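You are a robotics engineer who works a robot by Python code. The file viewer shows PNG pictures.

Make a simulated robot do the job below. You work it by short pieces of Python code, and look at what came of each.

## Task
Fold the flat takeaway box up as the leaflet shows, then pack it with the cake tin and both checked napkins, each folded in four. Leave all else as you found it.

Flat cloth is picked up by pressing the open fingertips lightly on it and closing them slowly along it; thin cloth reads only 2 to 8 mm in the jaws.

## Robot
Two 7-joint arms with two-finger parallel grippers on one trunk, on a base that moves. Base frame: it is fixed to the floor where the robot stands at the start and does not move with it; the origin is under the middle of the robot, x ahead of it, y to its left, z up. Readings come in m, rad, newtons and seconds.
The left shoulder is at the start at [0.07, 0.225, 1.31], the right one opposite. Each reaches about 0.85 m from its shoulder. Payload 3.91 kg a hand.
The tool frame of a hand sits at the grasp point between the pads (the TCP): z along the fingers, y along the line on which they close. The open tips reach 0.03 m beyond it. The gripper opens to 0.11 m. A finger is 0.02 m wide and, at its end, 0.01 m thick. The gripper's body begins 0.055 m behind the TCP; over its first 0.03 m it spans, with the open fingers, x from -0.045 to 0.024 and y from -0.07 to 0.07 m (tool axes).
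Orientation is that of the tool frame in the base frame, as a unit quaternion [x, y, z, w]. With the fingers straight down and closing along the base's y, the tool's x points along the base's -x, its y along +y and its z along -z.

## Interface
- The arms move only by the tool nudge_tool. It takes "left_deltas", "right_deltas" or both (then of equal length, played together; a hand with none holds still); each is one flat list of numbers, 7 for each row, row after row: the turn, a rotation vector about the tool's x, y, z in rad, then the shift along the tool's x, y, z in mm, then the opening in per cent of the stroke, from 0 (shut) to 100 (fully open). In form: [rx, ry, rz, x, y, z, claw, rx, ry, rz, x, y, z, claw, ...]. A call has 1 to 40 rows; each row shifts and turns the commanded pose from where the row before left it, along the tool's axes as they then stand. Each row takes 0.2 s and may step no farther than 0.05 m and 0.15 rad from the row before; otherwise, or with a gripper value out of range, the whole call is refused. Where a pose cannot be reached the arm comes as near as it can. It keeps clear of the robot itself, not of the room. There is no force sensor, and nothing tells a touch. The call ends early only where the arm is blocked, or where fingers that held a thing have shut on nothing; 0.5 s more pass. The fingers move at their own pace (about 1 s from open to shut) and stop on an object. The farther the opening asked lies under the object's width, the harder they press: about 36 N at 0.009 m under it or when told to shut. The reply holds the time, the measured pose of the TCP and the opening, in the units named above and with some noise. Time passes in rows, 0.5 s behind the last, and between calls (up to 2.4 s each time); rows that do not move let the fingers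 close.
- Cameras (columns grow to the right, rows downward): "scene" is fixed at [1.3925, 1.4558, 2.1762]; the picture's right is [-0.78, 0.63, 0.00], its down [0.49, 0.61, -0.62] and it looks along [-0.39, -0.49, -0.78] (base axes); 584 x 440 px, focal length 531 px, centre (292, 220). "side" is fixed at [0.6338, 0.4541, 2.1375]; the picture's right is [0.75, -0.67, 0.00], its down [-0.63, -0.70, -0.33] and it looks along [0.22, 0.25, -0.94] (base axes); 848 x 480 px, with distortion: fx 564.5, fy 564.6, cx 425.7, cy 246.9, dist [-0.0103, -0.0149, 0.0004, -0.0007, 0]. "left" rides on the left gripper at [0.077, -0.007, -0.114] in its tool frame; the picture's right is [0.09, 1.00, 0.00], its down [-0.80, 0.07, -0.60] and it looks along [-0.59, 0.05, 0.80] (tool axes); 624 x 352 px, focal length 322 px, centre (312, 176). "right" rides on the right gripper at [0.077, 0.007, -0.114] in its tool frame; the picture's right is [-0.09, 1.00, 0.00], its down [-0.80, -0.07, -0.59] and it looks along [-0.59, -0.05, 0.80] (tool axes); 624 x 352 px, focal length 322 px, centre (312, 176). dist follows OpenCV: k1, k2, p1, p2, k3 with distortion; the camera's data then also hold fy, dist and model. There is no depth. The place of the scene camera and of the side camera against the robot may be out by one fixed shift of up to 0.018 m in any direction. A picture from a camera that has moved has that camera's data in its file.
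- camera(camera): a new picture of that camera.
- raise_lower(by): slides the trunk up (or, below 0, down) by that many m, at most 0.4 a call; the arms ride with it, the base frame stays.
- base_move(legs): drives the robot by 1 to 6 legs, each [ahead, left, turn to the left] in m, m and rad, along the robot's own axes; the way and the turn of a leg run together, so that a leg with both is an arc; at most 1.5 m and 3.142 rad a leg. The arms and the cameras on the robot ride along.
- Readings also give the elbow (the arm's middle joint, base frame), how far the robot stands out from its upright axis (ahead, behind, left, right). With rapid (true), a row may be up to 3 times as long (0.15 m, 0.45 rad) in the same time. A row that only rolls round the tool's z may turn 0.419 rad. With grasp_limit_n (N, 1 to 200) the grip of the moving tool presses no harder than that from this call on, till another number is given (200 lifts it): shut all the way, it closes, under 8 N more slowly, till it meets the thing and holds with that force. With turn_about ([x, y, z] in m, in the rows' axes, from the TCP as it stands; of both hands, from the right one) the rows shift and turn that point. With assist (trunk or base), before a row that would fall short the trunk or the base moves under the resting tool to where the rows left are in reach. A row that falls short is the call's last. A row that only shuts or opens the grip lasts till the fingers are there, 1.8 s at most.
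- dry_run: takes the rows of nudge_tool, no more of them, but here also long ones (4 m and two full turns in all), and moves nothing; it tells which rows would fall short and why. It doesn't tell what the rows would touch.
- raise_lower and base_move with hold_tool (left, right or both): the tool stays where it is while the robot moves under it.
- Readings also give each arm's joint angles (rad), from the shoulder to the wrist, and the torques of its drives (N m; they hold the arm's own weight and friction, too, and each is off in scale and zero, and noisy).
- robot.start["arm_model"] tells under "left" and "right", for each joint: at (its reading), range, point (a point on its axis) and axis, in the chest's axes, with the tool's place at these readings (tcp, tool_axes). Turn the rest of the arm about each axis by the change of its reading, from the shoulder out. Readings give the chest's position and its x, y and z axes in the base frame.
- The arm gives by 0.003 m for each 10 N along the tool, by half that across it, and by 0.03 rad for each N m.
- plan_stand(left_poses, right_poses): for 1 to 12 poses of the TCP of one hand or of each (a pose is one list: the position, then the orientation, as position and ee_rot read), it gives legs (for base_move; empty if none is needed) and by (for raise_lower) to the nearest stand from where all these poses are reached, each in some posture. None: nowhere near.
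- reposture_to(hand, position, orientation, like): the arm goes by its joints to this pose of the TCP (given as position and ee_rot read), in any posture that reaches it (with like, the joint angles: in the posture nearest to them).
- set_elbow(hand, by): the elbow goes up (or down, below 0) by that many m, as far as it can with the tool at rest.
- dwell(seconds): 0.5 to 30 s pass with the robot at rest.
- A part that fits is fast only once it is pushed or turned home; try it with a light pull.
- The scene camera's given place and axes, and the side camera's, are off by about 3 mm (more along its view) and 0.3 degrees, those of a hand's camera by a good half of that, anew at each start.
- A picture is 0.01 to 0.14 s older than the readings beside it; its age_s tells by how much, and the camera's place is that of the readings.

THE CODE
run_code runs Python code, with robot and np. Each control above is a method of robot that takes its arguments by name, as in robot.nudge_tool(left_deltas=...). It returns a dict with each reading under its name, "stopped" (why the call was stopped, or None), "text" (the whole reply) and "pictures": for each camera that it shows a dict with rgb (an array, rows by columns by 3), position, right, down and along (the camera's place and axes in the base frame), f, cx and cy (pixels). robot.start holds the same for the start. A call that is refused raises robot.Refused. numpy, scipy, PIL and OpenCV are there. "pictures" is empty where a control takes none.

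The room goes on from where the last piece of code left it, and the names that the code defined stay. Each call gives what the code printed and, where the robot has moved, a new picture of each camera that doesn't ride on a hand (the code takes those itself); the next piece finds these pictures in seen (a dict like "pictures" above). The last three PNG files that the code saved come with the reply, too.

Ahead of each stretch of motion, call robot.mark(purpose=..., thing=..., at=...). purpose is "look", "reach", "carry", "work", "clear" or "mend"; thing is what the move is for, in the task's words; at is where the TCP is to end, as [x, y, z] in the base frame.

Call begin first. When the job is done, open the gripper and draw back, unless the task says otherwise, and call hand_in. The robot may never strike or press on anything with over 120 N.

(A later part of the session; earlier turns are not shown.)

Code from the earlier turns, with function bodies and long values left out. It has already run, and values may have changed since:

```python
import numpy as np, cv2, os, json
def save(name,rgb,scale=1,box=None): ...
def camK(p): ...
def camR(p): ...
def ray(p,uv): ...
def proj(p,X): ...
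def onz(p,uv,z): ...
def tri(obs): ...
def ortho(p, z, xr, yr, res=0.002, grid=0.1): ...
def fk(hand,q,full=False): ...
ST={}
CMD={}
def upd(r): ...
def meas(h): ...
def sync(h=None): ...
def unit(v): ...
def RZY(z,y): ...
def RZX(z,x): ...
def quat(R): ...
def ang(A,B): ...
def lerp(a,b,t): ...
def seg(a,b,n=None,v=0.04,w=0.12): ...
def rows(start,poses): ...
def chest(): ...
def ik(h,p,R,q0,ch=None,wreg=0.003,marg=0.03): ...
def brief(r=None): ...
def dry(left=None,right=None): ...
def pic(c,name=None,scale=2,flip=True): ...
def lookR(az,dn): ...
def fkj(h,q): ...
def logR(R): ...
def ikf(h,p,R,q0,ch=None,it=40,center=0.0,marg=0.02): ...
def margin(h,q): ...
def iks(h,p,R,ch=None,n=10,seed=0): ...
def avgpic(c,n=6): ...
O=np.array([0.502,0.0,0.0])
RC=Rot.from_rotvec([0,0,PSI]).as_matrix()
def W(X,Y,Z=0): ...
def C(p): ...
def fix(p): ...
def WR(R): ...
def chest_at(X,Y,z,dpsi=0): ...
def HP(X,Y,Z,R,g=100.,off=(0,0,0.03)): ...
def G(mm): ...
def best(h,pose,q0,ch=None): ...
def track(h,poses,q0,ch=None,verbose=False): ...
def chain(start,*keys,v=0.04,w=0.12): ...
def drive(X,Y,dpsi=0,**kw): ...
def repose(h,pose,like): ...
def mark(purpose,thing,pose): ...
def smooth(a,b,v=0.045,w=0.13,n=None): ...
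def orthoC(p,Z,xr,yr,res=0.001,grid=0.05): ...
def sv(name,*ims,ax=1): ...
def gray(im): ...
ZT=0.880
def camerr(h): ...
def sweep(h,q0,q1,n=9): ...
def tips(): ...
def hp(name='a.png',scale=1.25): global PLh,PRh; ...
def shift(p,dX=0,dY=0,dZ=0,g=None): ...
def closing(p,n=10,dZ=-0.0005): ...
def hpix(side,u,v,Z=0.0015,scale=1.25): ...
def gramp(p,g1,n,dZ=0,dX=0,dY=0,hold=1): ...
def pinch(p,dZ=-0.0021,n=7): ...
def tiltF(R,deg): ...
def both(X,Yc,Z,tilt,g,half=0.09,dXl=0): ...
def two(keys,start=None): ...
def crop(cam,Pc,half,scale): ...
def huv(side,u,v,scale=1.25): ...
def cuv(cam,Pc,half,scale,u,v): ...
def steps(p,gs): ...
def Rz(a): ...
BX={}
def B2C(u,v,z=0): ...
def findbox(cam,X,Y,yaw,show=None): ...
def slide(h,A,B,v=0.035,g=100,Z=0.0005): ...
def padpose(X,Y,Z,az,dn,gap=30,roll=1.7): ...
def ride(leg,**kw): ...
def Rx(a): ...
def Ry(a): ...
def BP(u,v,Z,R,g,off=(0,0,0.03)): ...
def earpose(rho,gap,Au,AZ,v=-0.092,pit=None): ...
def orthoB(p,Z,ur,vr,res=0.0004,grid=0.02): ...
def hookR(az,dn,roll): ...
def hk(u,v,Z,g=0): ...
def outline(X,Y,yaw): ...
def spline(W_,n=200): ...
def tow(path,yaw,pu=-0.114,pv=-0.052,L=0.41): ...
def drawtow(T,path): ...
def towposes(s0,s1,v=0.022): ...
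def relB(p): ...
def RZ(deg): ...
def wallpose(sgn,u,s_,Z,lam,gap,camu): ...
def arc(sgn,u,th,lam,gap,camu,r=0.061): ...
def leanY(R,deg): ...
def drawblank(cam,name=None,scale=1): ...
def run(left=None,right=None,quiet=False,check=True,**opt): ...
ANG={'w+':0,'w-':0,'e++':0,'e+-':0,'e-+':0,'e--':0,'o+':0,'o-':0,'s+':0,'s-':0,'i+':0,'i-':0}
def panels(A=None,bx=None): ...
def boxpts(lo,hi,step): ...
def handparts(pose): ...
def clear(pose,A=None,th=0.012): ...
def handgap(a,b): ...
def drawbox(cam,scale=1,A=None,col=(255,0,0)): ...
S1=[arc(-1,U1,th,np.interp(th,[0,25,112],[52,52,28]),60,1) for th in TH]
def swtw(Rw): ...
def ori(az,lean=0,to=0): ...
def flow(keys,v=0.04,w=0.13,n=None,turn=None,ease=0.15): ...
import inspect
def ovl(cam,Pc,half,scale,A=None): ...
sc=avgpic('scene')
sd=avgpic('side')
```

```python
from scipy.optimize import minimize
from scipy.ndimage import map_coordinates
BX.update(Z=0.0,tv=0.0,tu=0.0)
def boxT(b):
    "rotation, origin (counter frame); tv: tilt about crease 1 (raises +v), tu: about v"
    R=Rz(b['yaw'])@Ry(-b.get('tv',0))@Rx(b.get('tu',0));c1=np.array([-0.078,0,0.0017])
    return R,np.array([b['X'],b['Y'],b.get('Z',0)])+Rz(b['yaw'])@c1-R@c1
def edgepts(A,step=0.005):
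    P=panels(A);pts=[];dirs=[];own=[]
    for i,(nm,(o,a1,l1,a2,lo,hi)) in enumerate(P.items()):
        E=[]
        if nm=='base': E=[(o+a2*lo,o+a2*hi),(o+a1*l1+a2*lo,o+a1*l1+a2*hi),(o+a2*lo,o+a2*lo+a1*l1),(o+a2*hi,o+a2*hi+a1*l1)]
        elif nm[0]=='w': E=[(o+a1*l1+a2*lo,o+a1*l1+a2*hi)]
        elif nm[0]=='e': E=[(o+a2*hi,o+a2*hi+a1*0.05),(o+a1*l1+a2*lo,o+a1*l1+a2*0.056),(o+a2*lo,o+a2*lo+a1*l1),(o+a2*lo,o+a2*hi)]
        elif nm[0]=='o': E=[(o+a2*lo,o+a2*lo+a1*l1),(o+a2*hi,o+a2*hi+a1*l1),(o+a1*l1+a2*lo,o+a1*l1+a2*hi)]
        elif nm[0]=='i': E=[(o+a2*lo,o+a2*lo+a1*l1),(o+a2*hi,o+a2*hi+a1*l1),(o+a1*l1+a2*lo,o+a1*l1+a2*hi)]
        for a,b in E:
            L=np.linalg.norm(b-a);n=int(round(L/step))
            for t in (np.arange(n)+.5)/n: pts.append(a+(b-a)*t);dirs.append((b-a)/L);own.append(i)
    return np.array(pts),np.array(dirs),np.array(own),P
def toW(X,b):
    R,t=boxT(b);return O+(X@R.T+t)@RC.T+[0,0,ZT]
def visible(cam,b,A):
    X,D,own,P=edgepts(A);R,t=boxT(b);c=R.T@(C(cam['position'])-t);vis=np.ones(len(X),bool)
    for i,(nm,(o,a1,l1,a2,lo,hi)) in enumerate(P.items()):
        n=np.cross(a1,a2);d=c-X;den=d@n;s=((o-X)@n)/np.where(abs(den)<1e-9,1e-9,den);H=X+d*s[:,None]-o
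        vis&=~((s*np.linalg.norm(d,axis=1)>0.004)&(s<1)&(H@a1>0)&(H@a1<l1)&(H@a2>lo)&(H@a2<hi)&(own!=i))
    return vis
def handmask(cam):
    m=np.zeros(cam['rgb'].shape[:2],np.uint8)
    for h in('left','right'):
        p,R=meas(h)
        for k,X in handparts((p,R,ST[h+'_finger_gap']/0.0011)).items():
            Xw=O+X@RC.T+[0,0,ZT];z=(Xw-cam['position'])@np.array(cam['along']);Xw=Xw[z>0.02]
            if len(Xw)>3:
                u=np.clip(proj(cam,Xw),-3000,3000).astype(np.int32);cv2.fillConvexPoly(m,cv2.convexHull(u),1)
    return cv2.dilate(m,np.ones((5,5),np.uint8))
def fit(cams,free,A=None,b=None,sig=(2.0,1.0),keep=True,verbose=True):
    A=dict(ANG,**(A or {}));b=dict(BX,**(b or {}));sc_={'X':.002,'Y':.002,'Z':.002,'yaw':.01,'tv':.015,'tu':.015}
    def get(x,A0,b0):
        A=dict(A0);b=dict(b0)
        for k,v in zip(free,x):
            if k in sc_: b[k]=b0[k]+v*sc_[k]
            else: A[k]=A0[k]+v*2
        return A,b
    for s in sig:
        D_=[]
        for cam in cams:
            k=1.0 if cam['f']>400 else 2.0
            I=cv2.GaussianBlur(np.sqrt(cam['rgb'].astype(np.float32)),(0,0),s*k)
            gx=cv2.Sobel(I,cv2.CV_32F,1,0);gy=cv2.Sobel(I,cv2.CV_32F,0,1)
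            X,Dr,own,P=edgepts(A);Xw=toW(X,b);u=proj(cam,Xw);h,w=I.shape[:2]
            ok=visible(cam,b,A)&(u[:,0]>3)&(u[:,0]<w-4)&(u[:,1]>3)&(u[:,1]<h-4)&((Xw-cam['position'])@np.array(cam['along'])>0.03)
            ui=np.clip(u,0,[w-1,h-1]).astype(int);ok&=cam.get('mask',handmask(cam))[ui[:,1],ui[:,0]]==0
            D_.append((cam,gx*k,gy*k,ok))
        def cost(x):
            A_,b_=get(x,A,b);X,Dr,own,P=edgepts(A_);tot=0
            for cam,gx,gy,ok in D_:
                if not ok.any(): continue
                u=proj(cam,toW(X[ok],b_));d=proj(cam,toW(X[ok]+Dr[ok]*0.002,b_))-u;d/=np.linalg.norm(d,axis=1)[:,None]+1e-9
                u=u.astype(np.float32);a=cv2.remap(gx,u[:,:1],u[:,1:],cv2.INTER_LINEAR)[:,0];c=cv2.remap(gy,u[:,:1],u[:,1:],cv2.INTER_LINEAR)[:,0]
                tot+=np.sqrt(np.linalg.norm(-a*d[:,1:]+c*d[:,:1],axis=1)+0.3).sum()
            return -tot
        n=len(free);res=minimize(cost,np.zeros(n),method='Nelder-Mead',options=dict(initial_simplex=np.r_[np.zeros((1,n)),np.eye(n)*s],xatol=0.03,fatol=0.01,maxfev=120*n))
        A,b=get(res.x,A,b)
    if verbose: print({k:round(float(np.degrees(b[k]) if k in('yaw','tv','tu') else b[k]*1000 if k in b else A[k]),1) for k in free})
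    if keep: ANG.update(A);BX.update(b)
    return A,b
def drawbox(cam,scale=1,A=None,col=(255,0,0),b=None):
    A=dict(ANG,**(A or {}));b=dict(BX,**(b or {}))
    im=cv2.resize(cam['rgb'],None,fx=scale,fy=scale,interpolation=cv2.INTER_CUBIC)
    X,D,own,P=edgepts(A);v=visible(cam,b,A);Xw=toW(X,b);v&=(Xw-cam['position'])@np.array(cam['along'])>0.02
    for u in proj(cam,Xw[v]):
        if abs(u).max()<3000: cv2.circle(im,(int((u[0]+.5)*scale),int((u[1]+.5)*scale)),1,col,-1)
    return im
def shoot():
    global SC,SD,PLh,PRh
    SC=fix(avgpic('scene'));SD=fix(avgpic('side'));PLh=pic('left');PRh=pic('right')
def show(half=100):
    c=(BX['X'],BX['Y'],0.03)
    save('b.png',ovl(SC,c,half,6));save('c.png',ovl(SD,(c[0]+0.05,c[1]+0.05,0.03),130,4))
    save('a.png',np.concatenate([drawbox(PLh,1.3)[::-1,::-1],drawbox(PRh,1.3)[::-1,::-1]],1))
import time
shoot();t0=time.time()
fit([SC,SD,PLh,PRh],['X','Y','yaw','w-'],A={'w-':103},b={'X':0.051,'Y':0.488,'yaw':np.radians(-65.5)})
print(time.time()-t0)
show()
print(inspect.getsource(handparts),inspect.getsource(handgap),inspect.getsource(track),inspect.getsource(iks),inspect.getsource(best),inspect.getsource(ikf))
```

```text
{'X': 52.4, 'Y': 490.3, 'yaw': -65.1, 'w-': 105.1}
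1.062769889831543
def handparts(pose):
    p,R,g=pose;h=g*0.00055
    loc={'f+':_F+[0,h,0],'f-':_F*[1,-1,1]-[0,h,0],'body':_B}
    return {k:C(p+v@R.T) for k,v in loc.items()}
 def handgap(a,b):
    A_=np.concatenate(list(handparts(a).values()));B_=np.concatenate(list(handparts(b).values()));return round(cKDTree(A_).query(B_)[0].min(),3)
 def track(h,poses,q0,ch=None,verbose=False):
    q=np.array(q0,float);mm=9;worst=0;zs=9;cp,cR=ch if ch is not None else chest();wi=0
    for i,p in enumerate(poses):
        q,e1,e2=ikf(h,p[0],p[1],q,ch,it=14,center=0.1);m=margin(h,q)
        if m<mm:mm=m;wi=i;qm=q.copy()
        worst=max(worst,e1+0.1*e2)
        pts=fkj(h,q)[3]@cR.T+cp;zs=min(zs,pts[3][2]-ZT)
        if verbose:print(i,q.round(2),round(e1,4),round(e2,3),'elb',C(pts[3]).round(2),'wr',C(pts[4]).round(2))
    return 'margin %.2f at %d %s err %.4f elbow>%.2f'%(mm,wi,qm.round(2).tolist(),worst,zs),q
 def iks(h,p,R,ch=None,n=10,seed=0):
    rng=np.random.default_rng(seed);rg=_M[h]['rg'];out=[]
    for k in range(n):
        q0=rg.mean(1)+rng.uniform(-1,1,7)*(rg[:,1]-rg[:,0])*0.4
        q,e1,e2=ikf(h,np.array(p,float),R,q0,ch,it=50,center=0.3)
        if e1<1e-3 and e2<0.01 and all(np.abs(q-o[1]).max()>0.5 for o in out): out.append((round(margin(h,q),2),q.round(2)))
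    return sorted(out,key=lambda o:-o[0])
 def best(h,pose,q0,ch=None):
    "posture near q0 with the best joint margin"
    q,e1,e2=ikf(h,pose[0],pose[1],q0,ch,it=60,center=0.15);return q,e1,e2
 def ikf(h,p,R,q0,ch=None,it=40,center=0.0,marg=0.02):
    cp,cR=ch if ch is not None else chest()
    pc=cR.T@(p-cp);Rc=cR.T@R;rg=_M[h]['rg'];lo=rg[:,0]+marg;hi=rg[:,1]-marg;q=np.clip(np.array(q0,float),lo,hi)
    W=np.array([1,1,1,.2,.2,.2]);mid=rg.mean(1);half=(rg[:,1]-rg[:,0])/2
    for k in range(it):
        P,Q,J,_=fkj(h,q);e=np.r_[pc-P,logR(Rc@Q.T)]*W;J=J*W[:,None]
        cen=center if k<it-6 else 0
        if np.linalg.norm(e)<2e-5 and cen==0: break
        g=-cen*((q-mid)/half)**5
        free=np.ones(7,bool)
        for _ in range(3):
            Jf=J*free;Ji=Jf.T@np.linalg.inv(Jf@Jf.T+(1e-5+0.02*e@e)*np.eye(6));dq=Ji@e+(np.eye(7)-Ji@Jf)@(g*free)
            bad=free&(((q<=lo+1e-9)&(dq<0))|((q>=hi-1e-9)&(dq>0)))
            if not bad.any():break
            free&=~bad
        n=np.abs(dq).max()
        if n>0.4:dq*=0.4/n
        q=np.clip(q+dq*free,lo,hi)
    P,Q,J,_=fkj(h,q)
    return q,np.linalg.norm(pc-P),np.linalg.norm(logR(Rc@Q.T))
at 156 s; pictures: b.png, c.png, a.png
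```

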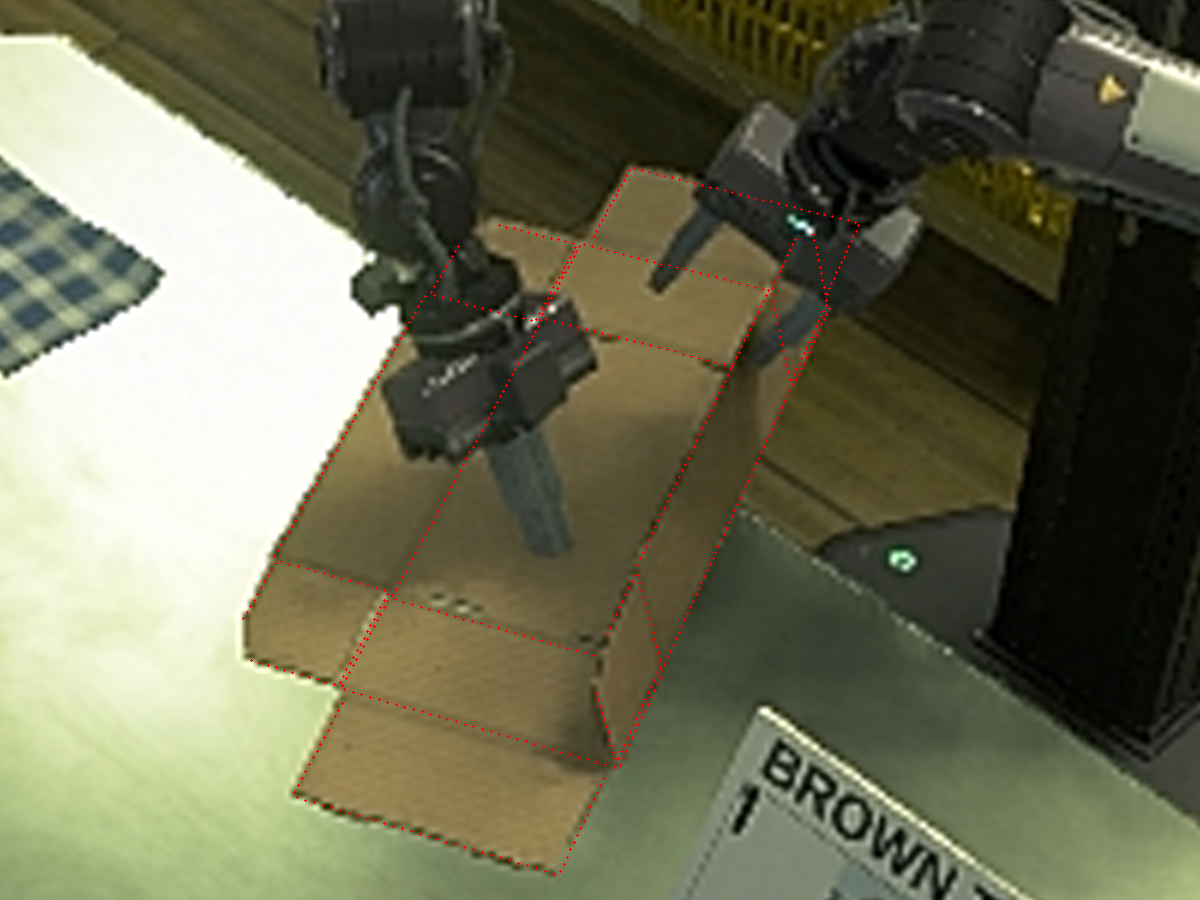

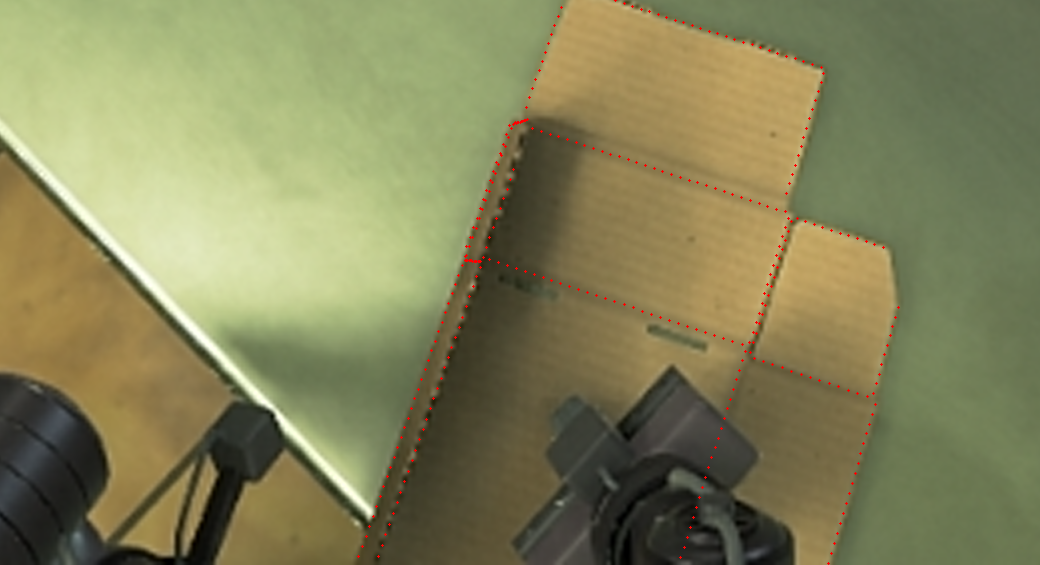

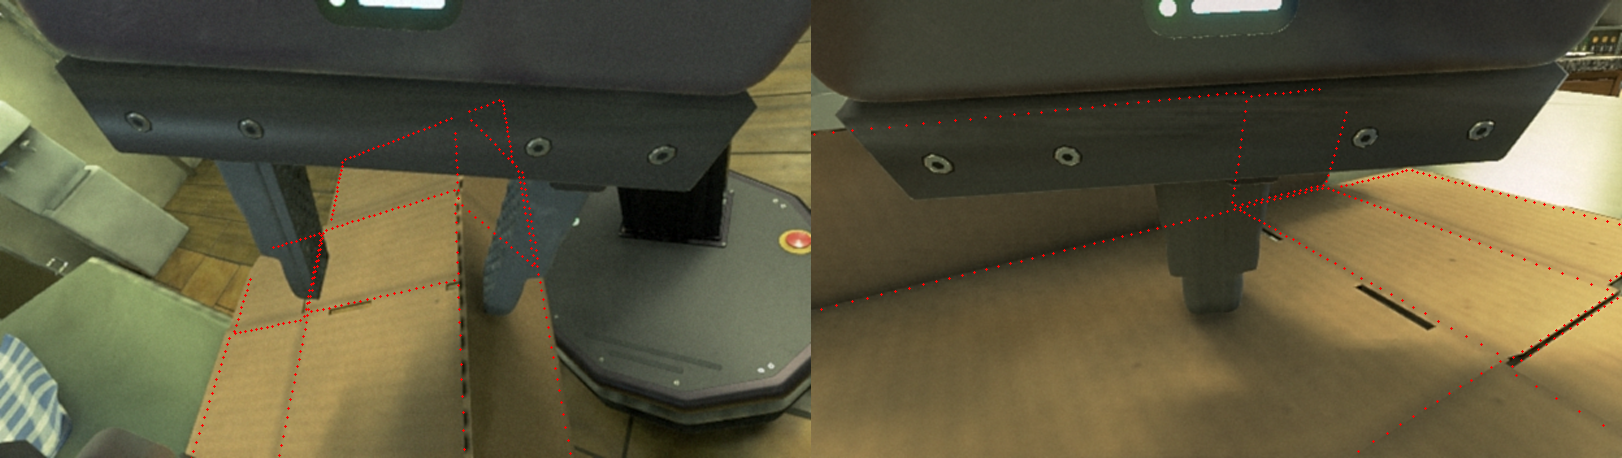

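```python
def inbox(P,R,g,b=None,off=(0,0,0.03)):
    "pose from tool point P (v,u,z) and rotation R in the box's frame"
    Rb,t=boxT(dict(BX,**(b or {})));c=Rb@np.array(P,float)+t;return HP(c[0],c[1],c[2],Rb@R,G(g),off)
def wg(sgn,u,th,h,gap,camu,b=None,dn=0.0):
    t=np.radians(th);d=np.array([sgn*np.cos(t),0,np.sin(t)]);n=np.array([-sgn*np.sin(t),0,np.cos(t)])
    return inbox(np.array([sgn*0.078,u,0.0017])+d*h+n*dn,RZX(-d,[0,camu,0]),gap,b)
def clear(pose,A=None,th=0.012,b=None):
    P=panels(A);out=[];Rb,t=boxT(dict(BX,**(b or {})))
    for k,X in handparts(pose).items():
        d=np.linalg.norm(np.c_[np.minimum(X[:,0],0),np.maximum(X[:,2],0)],axis=1)-np.where((X[:,0]>0)&(X[:,2]<0),np.minimum(X[:,0],-X[:,2]),0)
        if d.min()<th: out.append('%s:table %.0f'%(k,d.min()*1000))
        Y=(X-t)@Rb
        for nm,(o,a1,l1,a2,lo,hi) in P.items():
            D=Y-o;a=D@a1;b_=D@a2;c=D@np.cross(a1,a2)
            dd=np.sqrt((a-np.clip(a,0,l1))**2+(b_-np.clip(b_,lo,hi))**2+c**2).min()-0.0015
            if dd<th: out.append('%s:%s %.0f'%(k,nm,dd*1000))
    return ' '.join(out)
def tipC(p): return (C(p[0]+p[1][:,2]*0.03)*1000).round(0)
k1=wg(-1,-0.055,72,0.04,60,1)
P=flow([CMD['left'],k1],v=0.02)
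for p in P: print(tipC(p),clear(p,{'w-':80}),handgap(p,CMD['right']))
mark('reach','first long wall of the box',k1)
r=run(P)
shoot();fit([SC,SD,PLh,PRh],['X','Y','yaw','w-'],A={'w-':80},sig=(4,2,1));show()
```

```text
[-33. 503.  69.] f-:w- -1 0.049
[-34. 515.  61.] f-:w- -1 0.046
[-34. 527.  53.] f-:w- 11 0.046
[-35. 539.  46.]  0.047
[-36. 549.  40.]  0.048
left [0.4108 0.5508 0.9487] err [ 0.5 -0.6  0.4] ang 0.004 gap 0.0602 q [0.953, 0.693, -1.244, 1.934, -1.3, -0.461, -0.113] tq [9.32, -0.17, 6.23, 2.85, 0.6, -0.12, 0.09]
right [0.5645 0.5075 0.9135] err [2.2 0.1 6.5] ang 0.008 gap 0.0 q [1.333, 0.332, -1.765, 1.136, -0.84, 0.262, 0.843] tq [14.78, -3.47, 5.22, -0.07, 0.2, -0.46, -0.15]
t 157.3 base [0.0018, 0.4525, 0.093] chest z 1.3168 out [0.62, 0.26, 0.47, 0.38]
{'X': 52.1, 'Y': 489.8, 'yaw': -65.0, 'w-': 77.9}
at 157 s; pictures: scene, side, b.png, c.png, a.png
```

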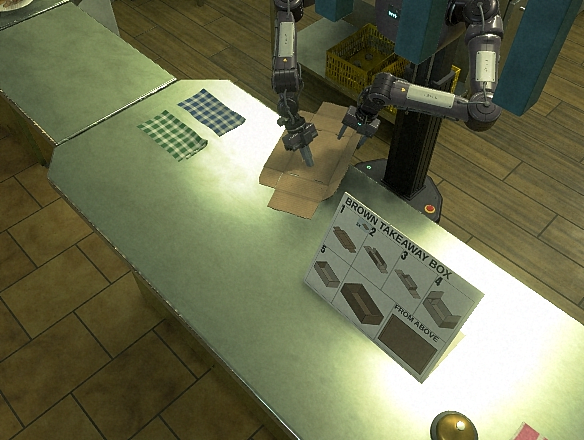

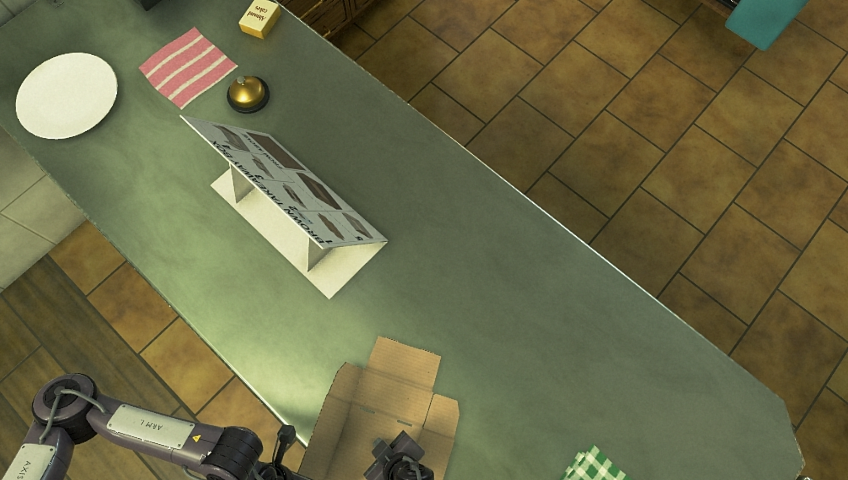

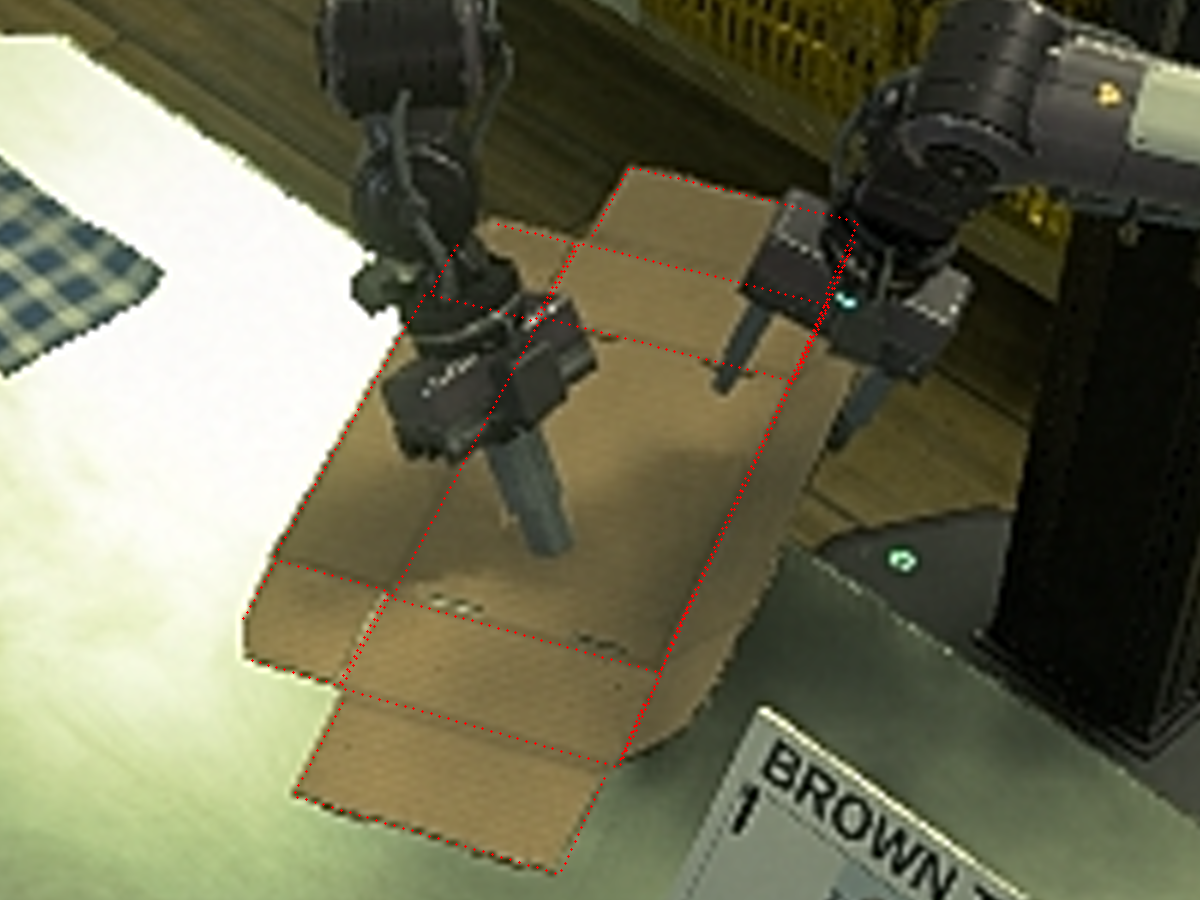

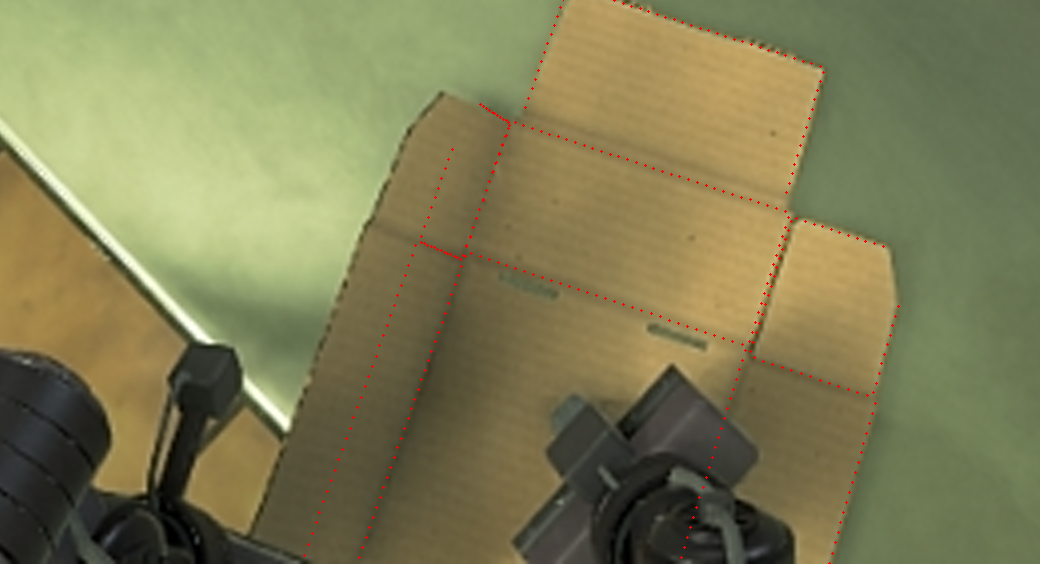

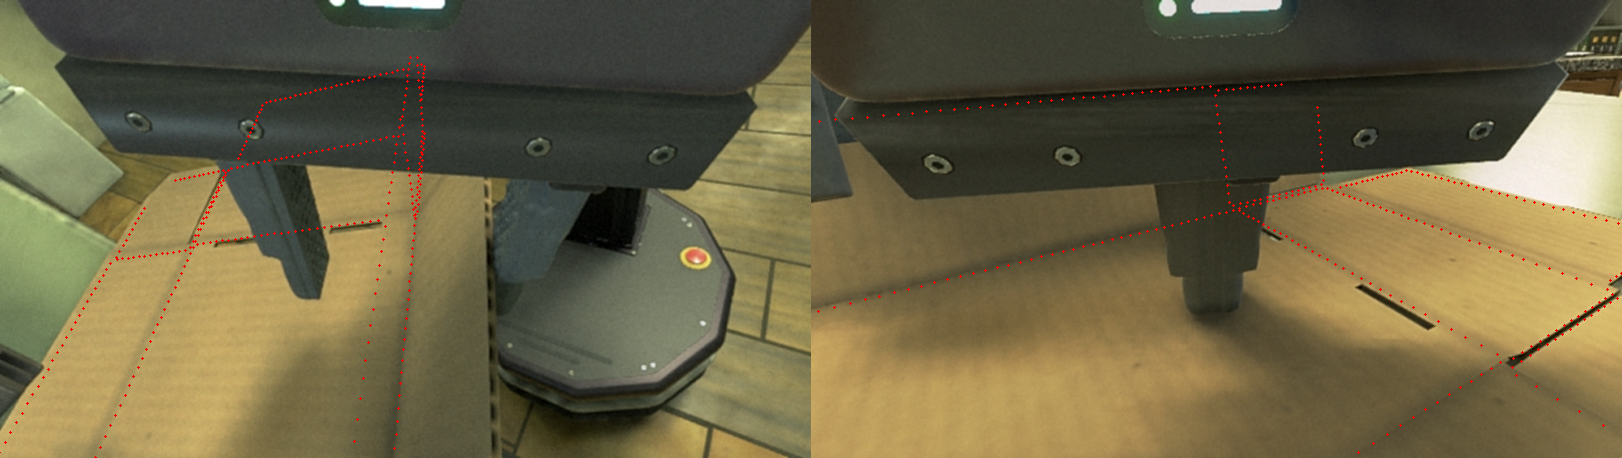

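```python
shoot();fit([SC,SD,PLh],['w-'],A={'w-':50},sig=(3,1.5,0.8))
for c in (SC,SD,PLh): fit([c],['w-'],sig=(1,0.7),keep=False)
print(clear((*meas('left'),G(60))))
a=avgpic('left')
save('a.png',cv2.resize(a['rgb'][::-1,::-1][110:300,300:500],None,fx=5,fy=5,interpolation=cv2.INTER_CUBIC))
save('b.png',crop(SC,(0.5*0-0.02,0.58,0.04),45,12))
print(robot.start['text'][:3000])
```

```text
{'w-': 50.4}
{'w-': 52.0}
{'w-': 49.7}
{'w-': 50.4}
f-:w- 1
time_s: 0.0
left_position: [0.4321, 0.4385, 1.0522]
left_ee_rot: [0.0, 1.0, -0.001, -0.001]
left_finger_gap: 0.11
left_joint angles: [-0.522, 2.098, 0.192, 1.81, -1.082, 0.346, 2.087]
left_joint torques: [8.13, 7.88, 5.63, -2.03, -0.09, -0.03, 0.06]
left_elbow: [0.164, 0.482, 1.434]
right_position: [0.4425, 0.0416, 1.0745]
right_ee_rot: [-0.002, 1.0, 0.0, -0.002]
right_finger_gap: 0.11
right_joint angles: [1.766, 0.108, -1.702, 1.564, -1.461, 0.195, 3.021]
right_joint torques: [18.75, 0.36, 9.27, -1.98, -0.23, -0.27, -0.16]
right_elbow: [0.365, -0.238, 1.366]
trunk travel left (down, up): [-0.805, 0.135]
robot x, y, heading: [-0.0012, 0.0018, 0.0]
stands out: [0.49, 0.26, 0.56, 0.29]
chest position: [0.0053, 0.0027, 1.3102]
chest axes: [[1.0, 0.0, -0.004], [0.0, 1.0, -0.0021], [0.004, 0.0021, 1.0]]
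at 157 s; pictures: a.png, b.png
```

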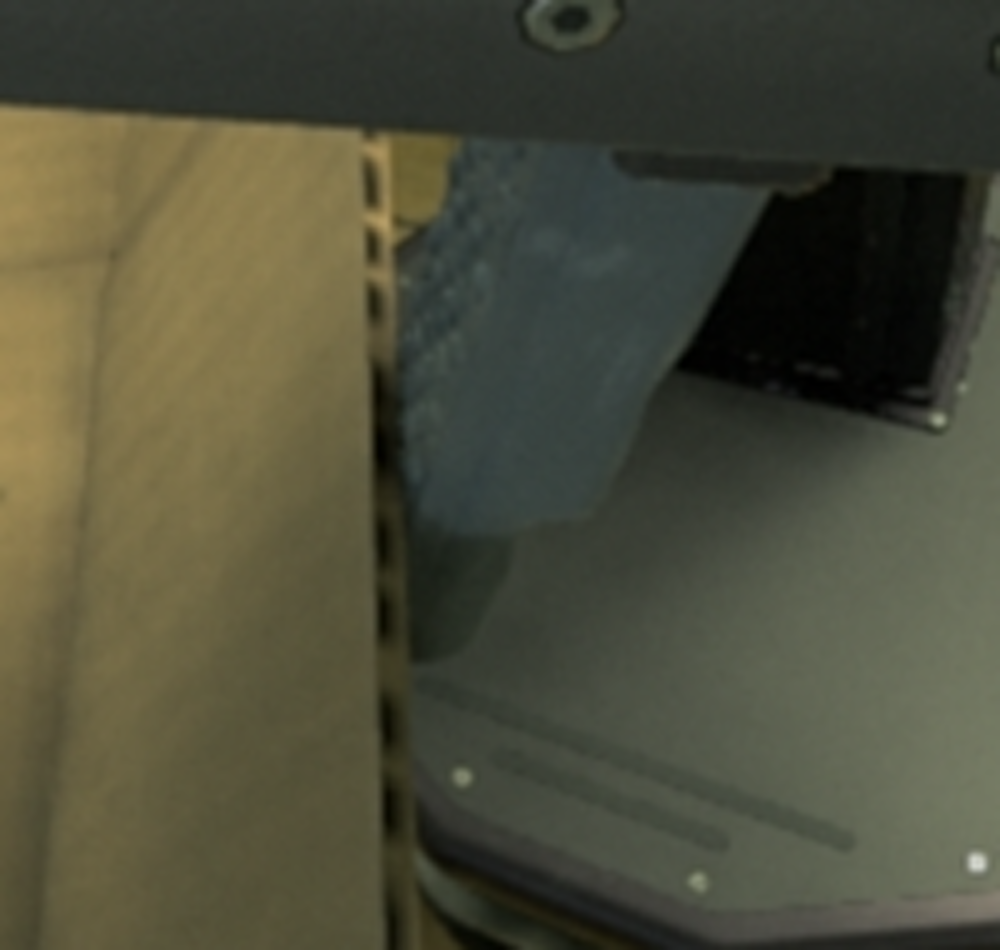

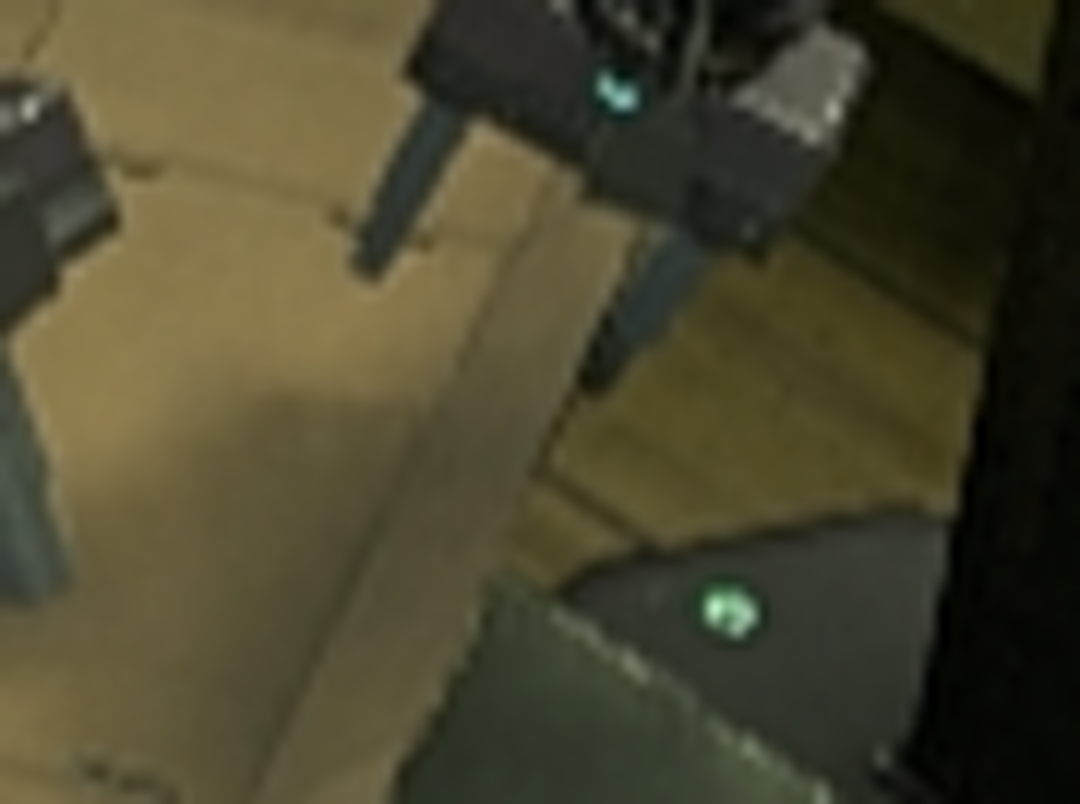

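```python
k2=wg(-1,-0.055,56,0.052,70,1,dn=0.0)
P=flow([CMD['left'],k2],v=0.02)
for p in P: print(tipC(p),clear(p,{'w-':35}),handgap(p,CMD['right']))
mark('look','first long wall of the box (spring-back)',k2)
r=run(P)
shoot()
for a0 in (25,35,45): fit([SC,SD,PLh],['w-'],A={'w-':a0},sig=(3,1.5,0.8))
print(clear((*meas('left'),G(70))));show()
```

```text
[-37. 553.  41.] f-:w- -1 0.054
[-39. 556.  42.] f-:w- -1 0.057
[-41. 560.  44.] f-:w- 3 0.06
[-43. 564.  45.] f-:w- 8 0.064
left [0.3984 0.5707 0.9501] err [ 0.7 -0.8  0.4] ang 0.005 gap 0.0703 q [0.745, 0.988, -1.175, 2.093, -0.867, -0.361, -0.421] tq [7.19, 2.52, 5.86, 2.83, 1.4, 0.29, 0.04]
right [0.5645 0.5076 0.9135] err [2.2 0.2 6.5] ang 0.007 gap 0.0 q [1.333, 0.33, -1.766, 1.133, -0.84, 0.262, 0.841] tq [14.49, -3.12, 5.54, 0.56, 0.08, -0.39, -0.16]
t 158.6 base [0.0017, 0.4525, 0.093] chest z 1.3168 out [0.62, 0.26, 0.54, 0.38]
{'w-': 23.7}
{'w-': 50.8}
{'w-': 50.9}
at 159 s; pictures: scene, side, b.png, c.png, a.png
```

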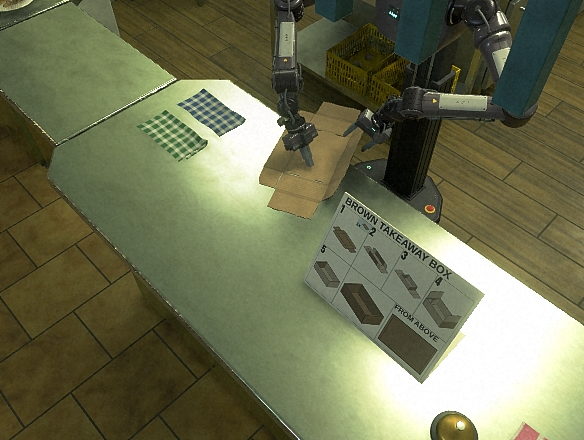

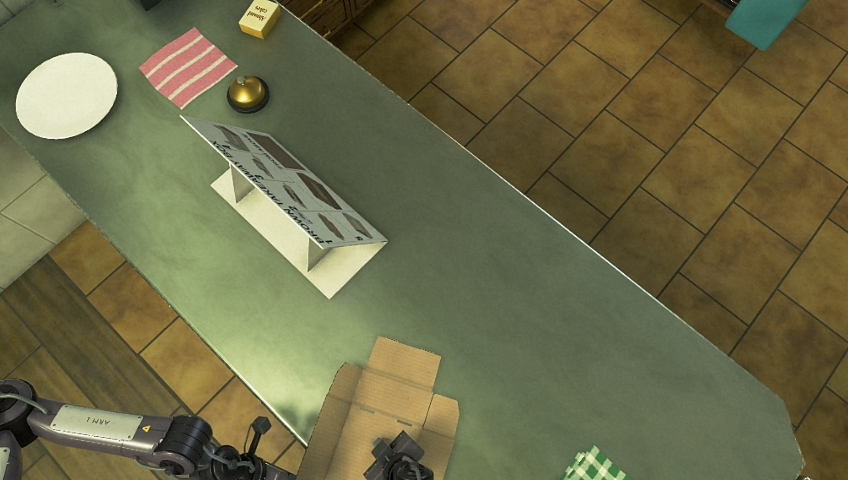

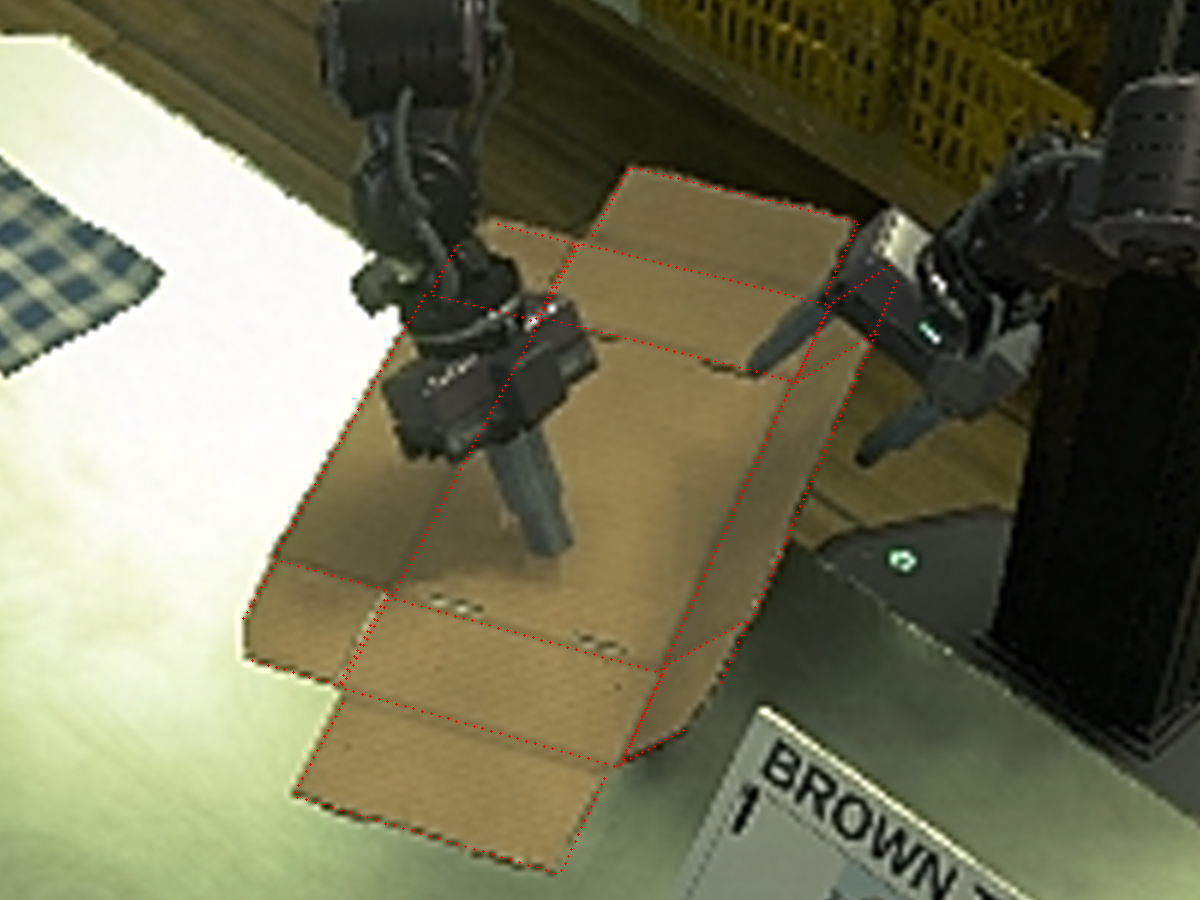

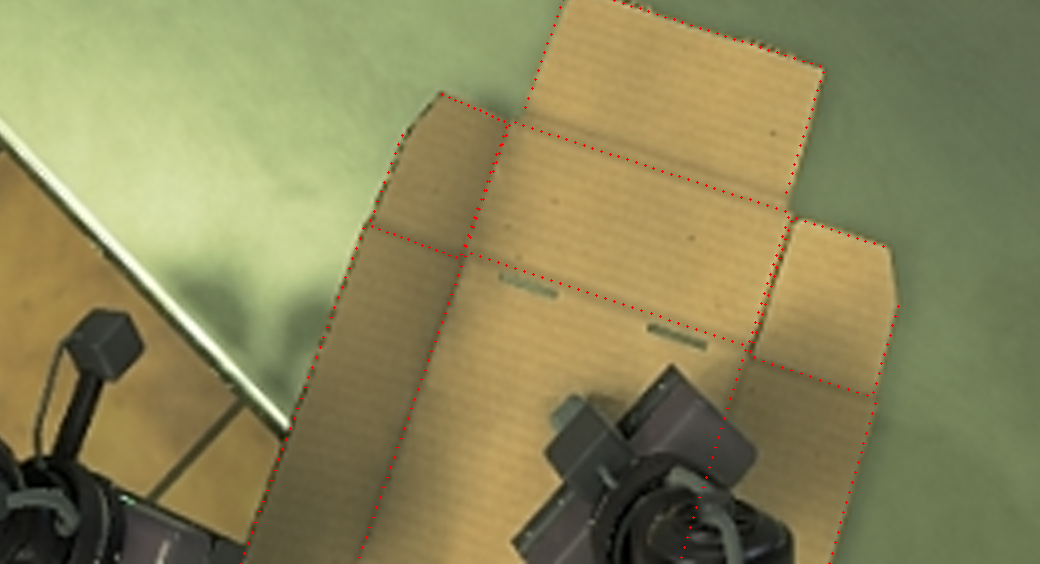

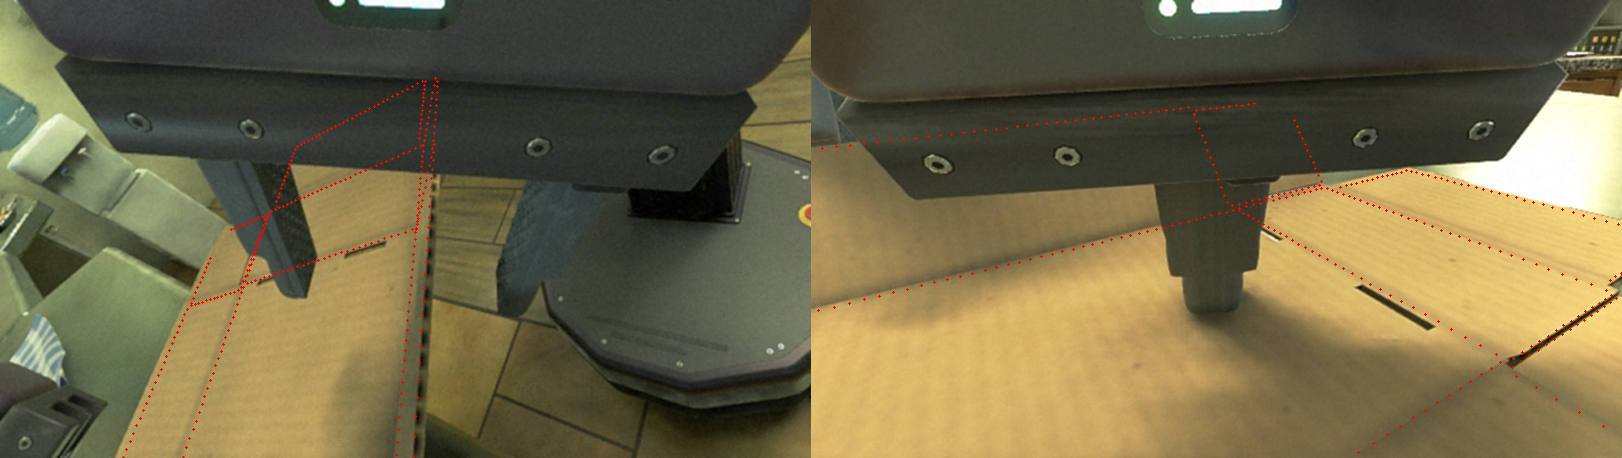

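```python
print(relB(*C(meas('right')[0]+meas('right')[1][:,2]*0.03)[:2]) if 0 else '')
ths=[48,60,72,84,96,106,116,126,134,142,150]
S2=[arc(-1,-0.05,t,np.interp(t,[48,100,150],[34,30,26]),np.interp(t,[48,100,150],[62,40,30]),1) for t in ths]
for t,p in zip(ths,S2): print(t,tipC(p),clear(p,{'w-':t}),handgap(p,CMD['right']),'| R',clear((*meas('right'),0),{'w-':t}))
print(dry(S2))
mark('work','fold first long wall over to set its crease',S2[-1])
r=run(S2[:8])
shoot();fit([SC,SD,PLh,PRh],['X','Y','yaw','w-'],A={'w-':122},sig=(3,1.5,0.8));show()
```

```text
48 [-34. 555.  64.] f-:w- -1 0.053 | R f+:table 2 f+:base -1 f-:table 3 f-:base -1
60 [-30. 548.  70.] f-:w- 1 0.048 | R f+:table 2 f+:base -1 f-:table 3 f-:base -1
72 [-26. 539.  74.] f-:w- 1 0.043 | R f+:table 2 f+:base -1 f-:table 3 f-:base -1
84 [-22. 530.  75.] f-:w- 1 0.039 | R f+:table 2 f+:base -1 f-:table 3 f-:base -1
96 [-17. 520.  74.] f-:w- 2 0.035 | R f+:table 2 f+:base -1 f-:table 3 f-:base -1
106 [-13. 511.  72.] f-:w- 2 0.031 | R f+:table 2 f+:base -1 f-:table 3 f-:base -1
116 [ -9. 503.  68.] f-:w- 2 0.028 | R f+:table 2 f+:base -1 f-:table 3 f-:base -1
126 [ -6. 495.  62.] f-:w- 2 0.025 | R f+:table 2 f+:base -1 f-:table 3 f-:base -1
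134 [ -3. 490.  57.] f-:w- 2 0.02 | R f+:table 2 f+:base -1 f-:table 3 f-:base -1
142 [ -1. 485.  50.] f-:w- 3 0.014 | R f+:table 2 f+:base -1 f-:table 3 f-:base -1
150 [  1. 481.  43.] f-:w- 3 0.009 | R f+:table 2 f+:base -1 f-:table 3 f-:base -1
every row is in reach
left [0.4436 0.5043 0.9701] err [ 0.8 -0.2  1.3] ang 0.008 gap 0.0352 q [0.941, 0.632, -1.201, 1.881, -1.161, -0.443, -0.197] tq [9.76, -0.5, 6.54, 2.53, 1.8, 0.01, 0.02]
right [0.5645 0.5076 0.9135] err [2.2 0.2 6.5] ang 0.007 gap 0.0 q [1.333, 0.33, -1.765, 1.134, -0.84, 0.262, 0.841] tq [14.77, -2.59, 5.58, 0.44, 0.03, -0.35, -0.19]
t 160.5 base [0.0017, 0.4525, 0.095] chest z 1.3168 out [0.62, 0.26, 0.46, 0.38]
{'X': 53.2, 'Y': 490.7, 'yaw': -65.1, 'w-': 124.3}
at 161 s; pictures: scene, side, b.png, c.png, a.png
```

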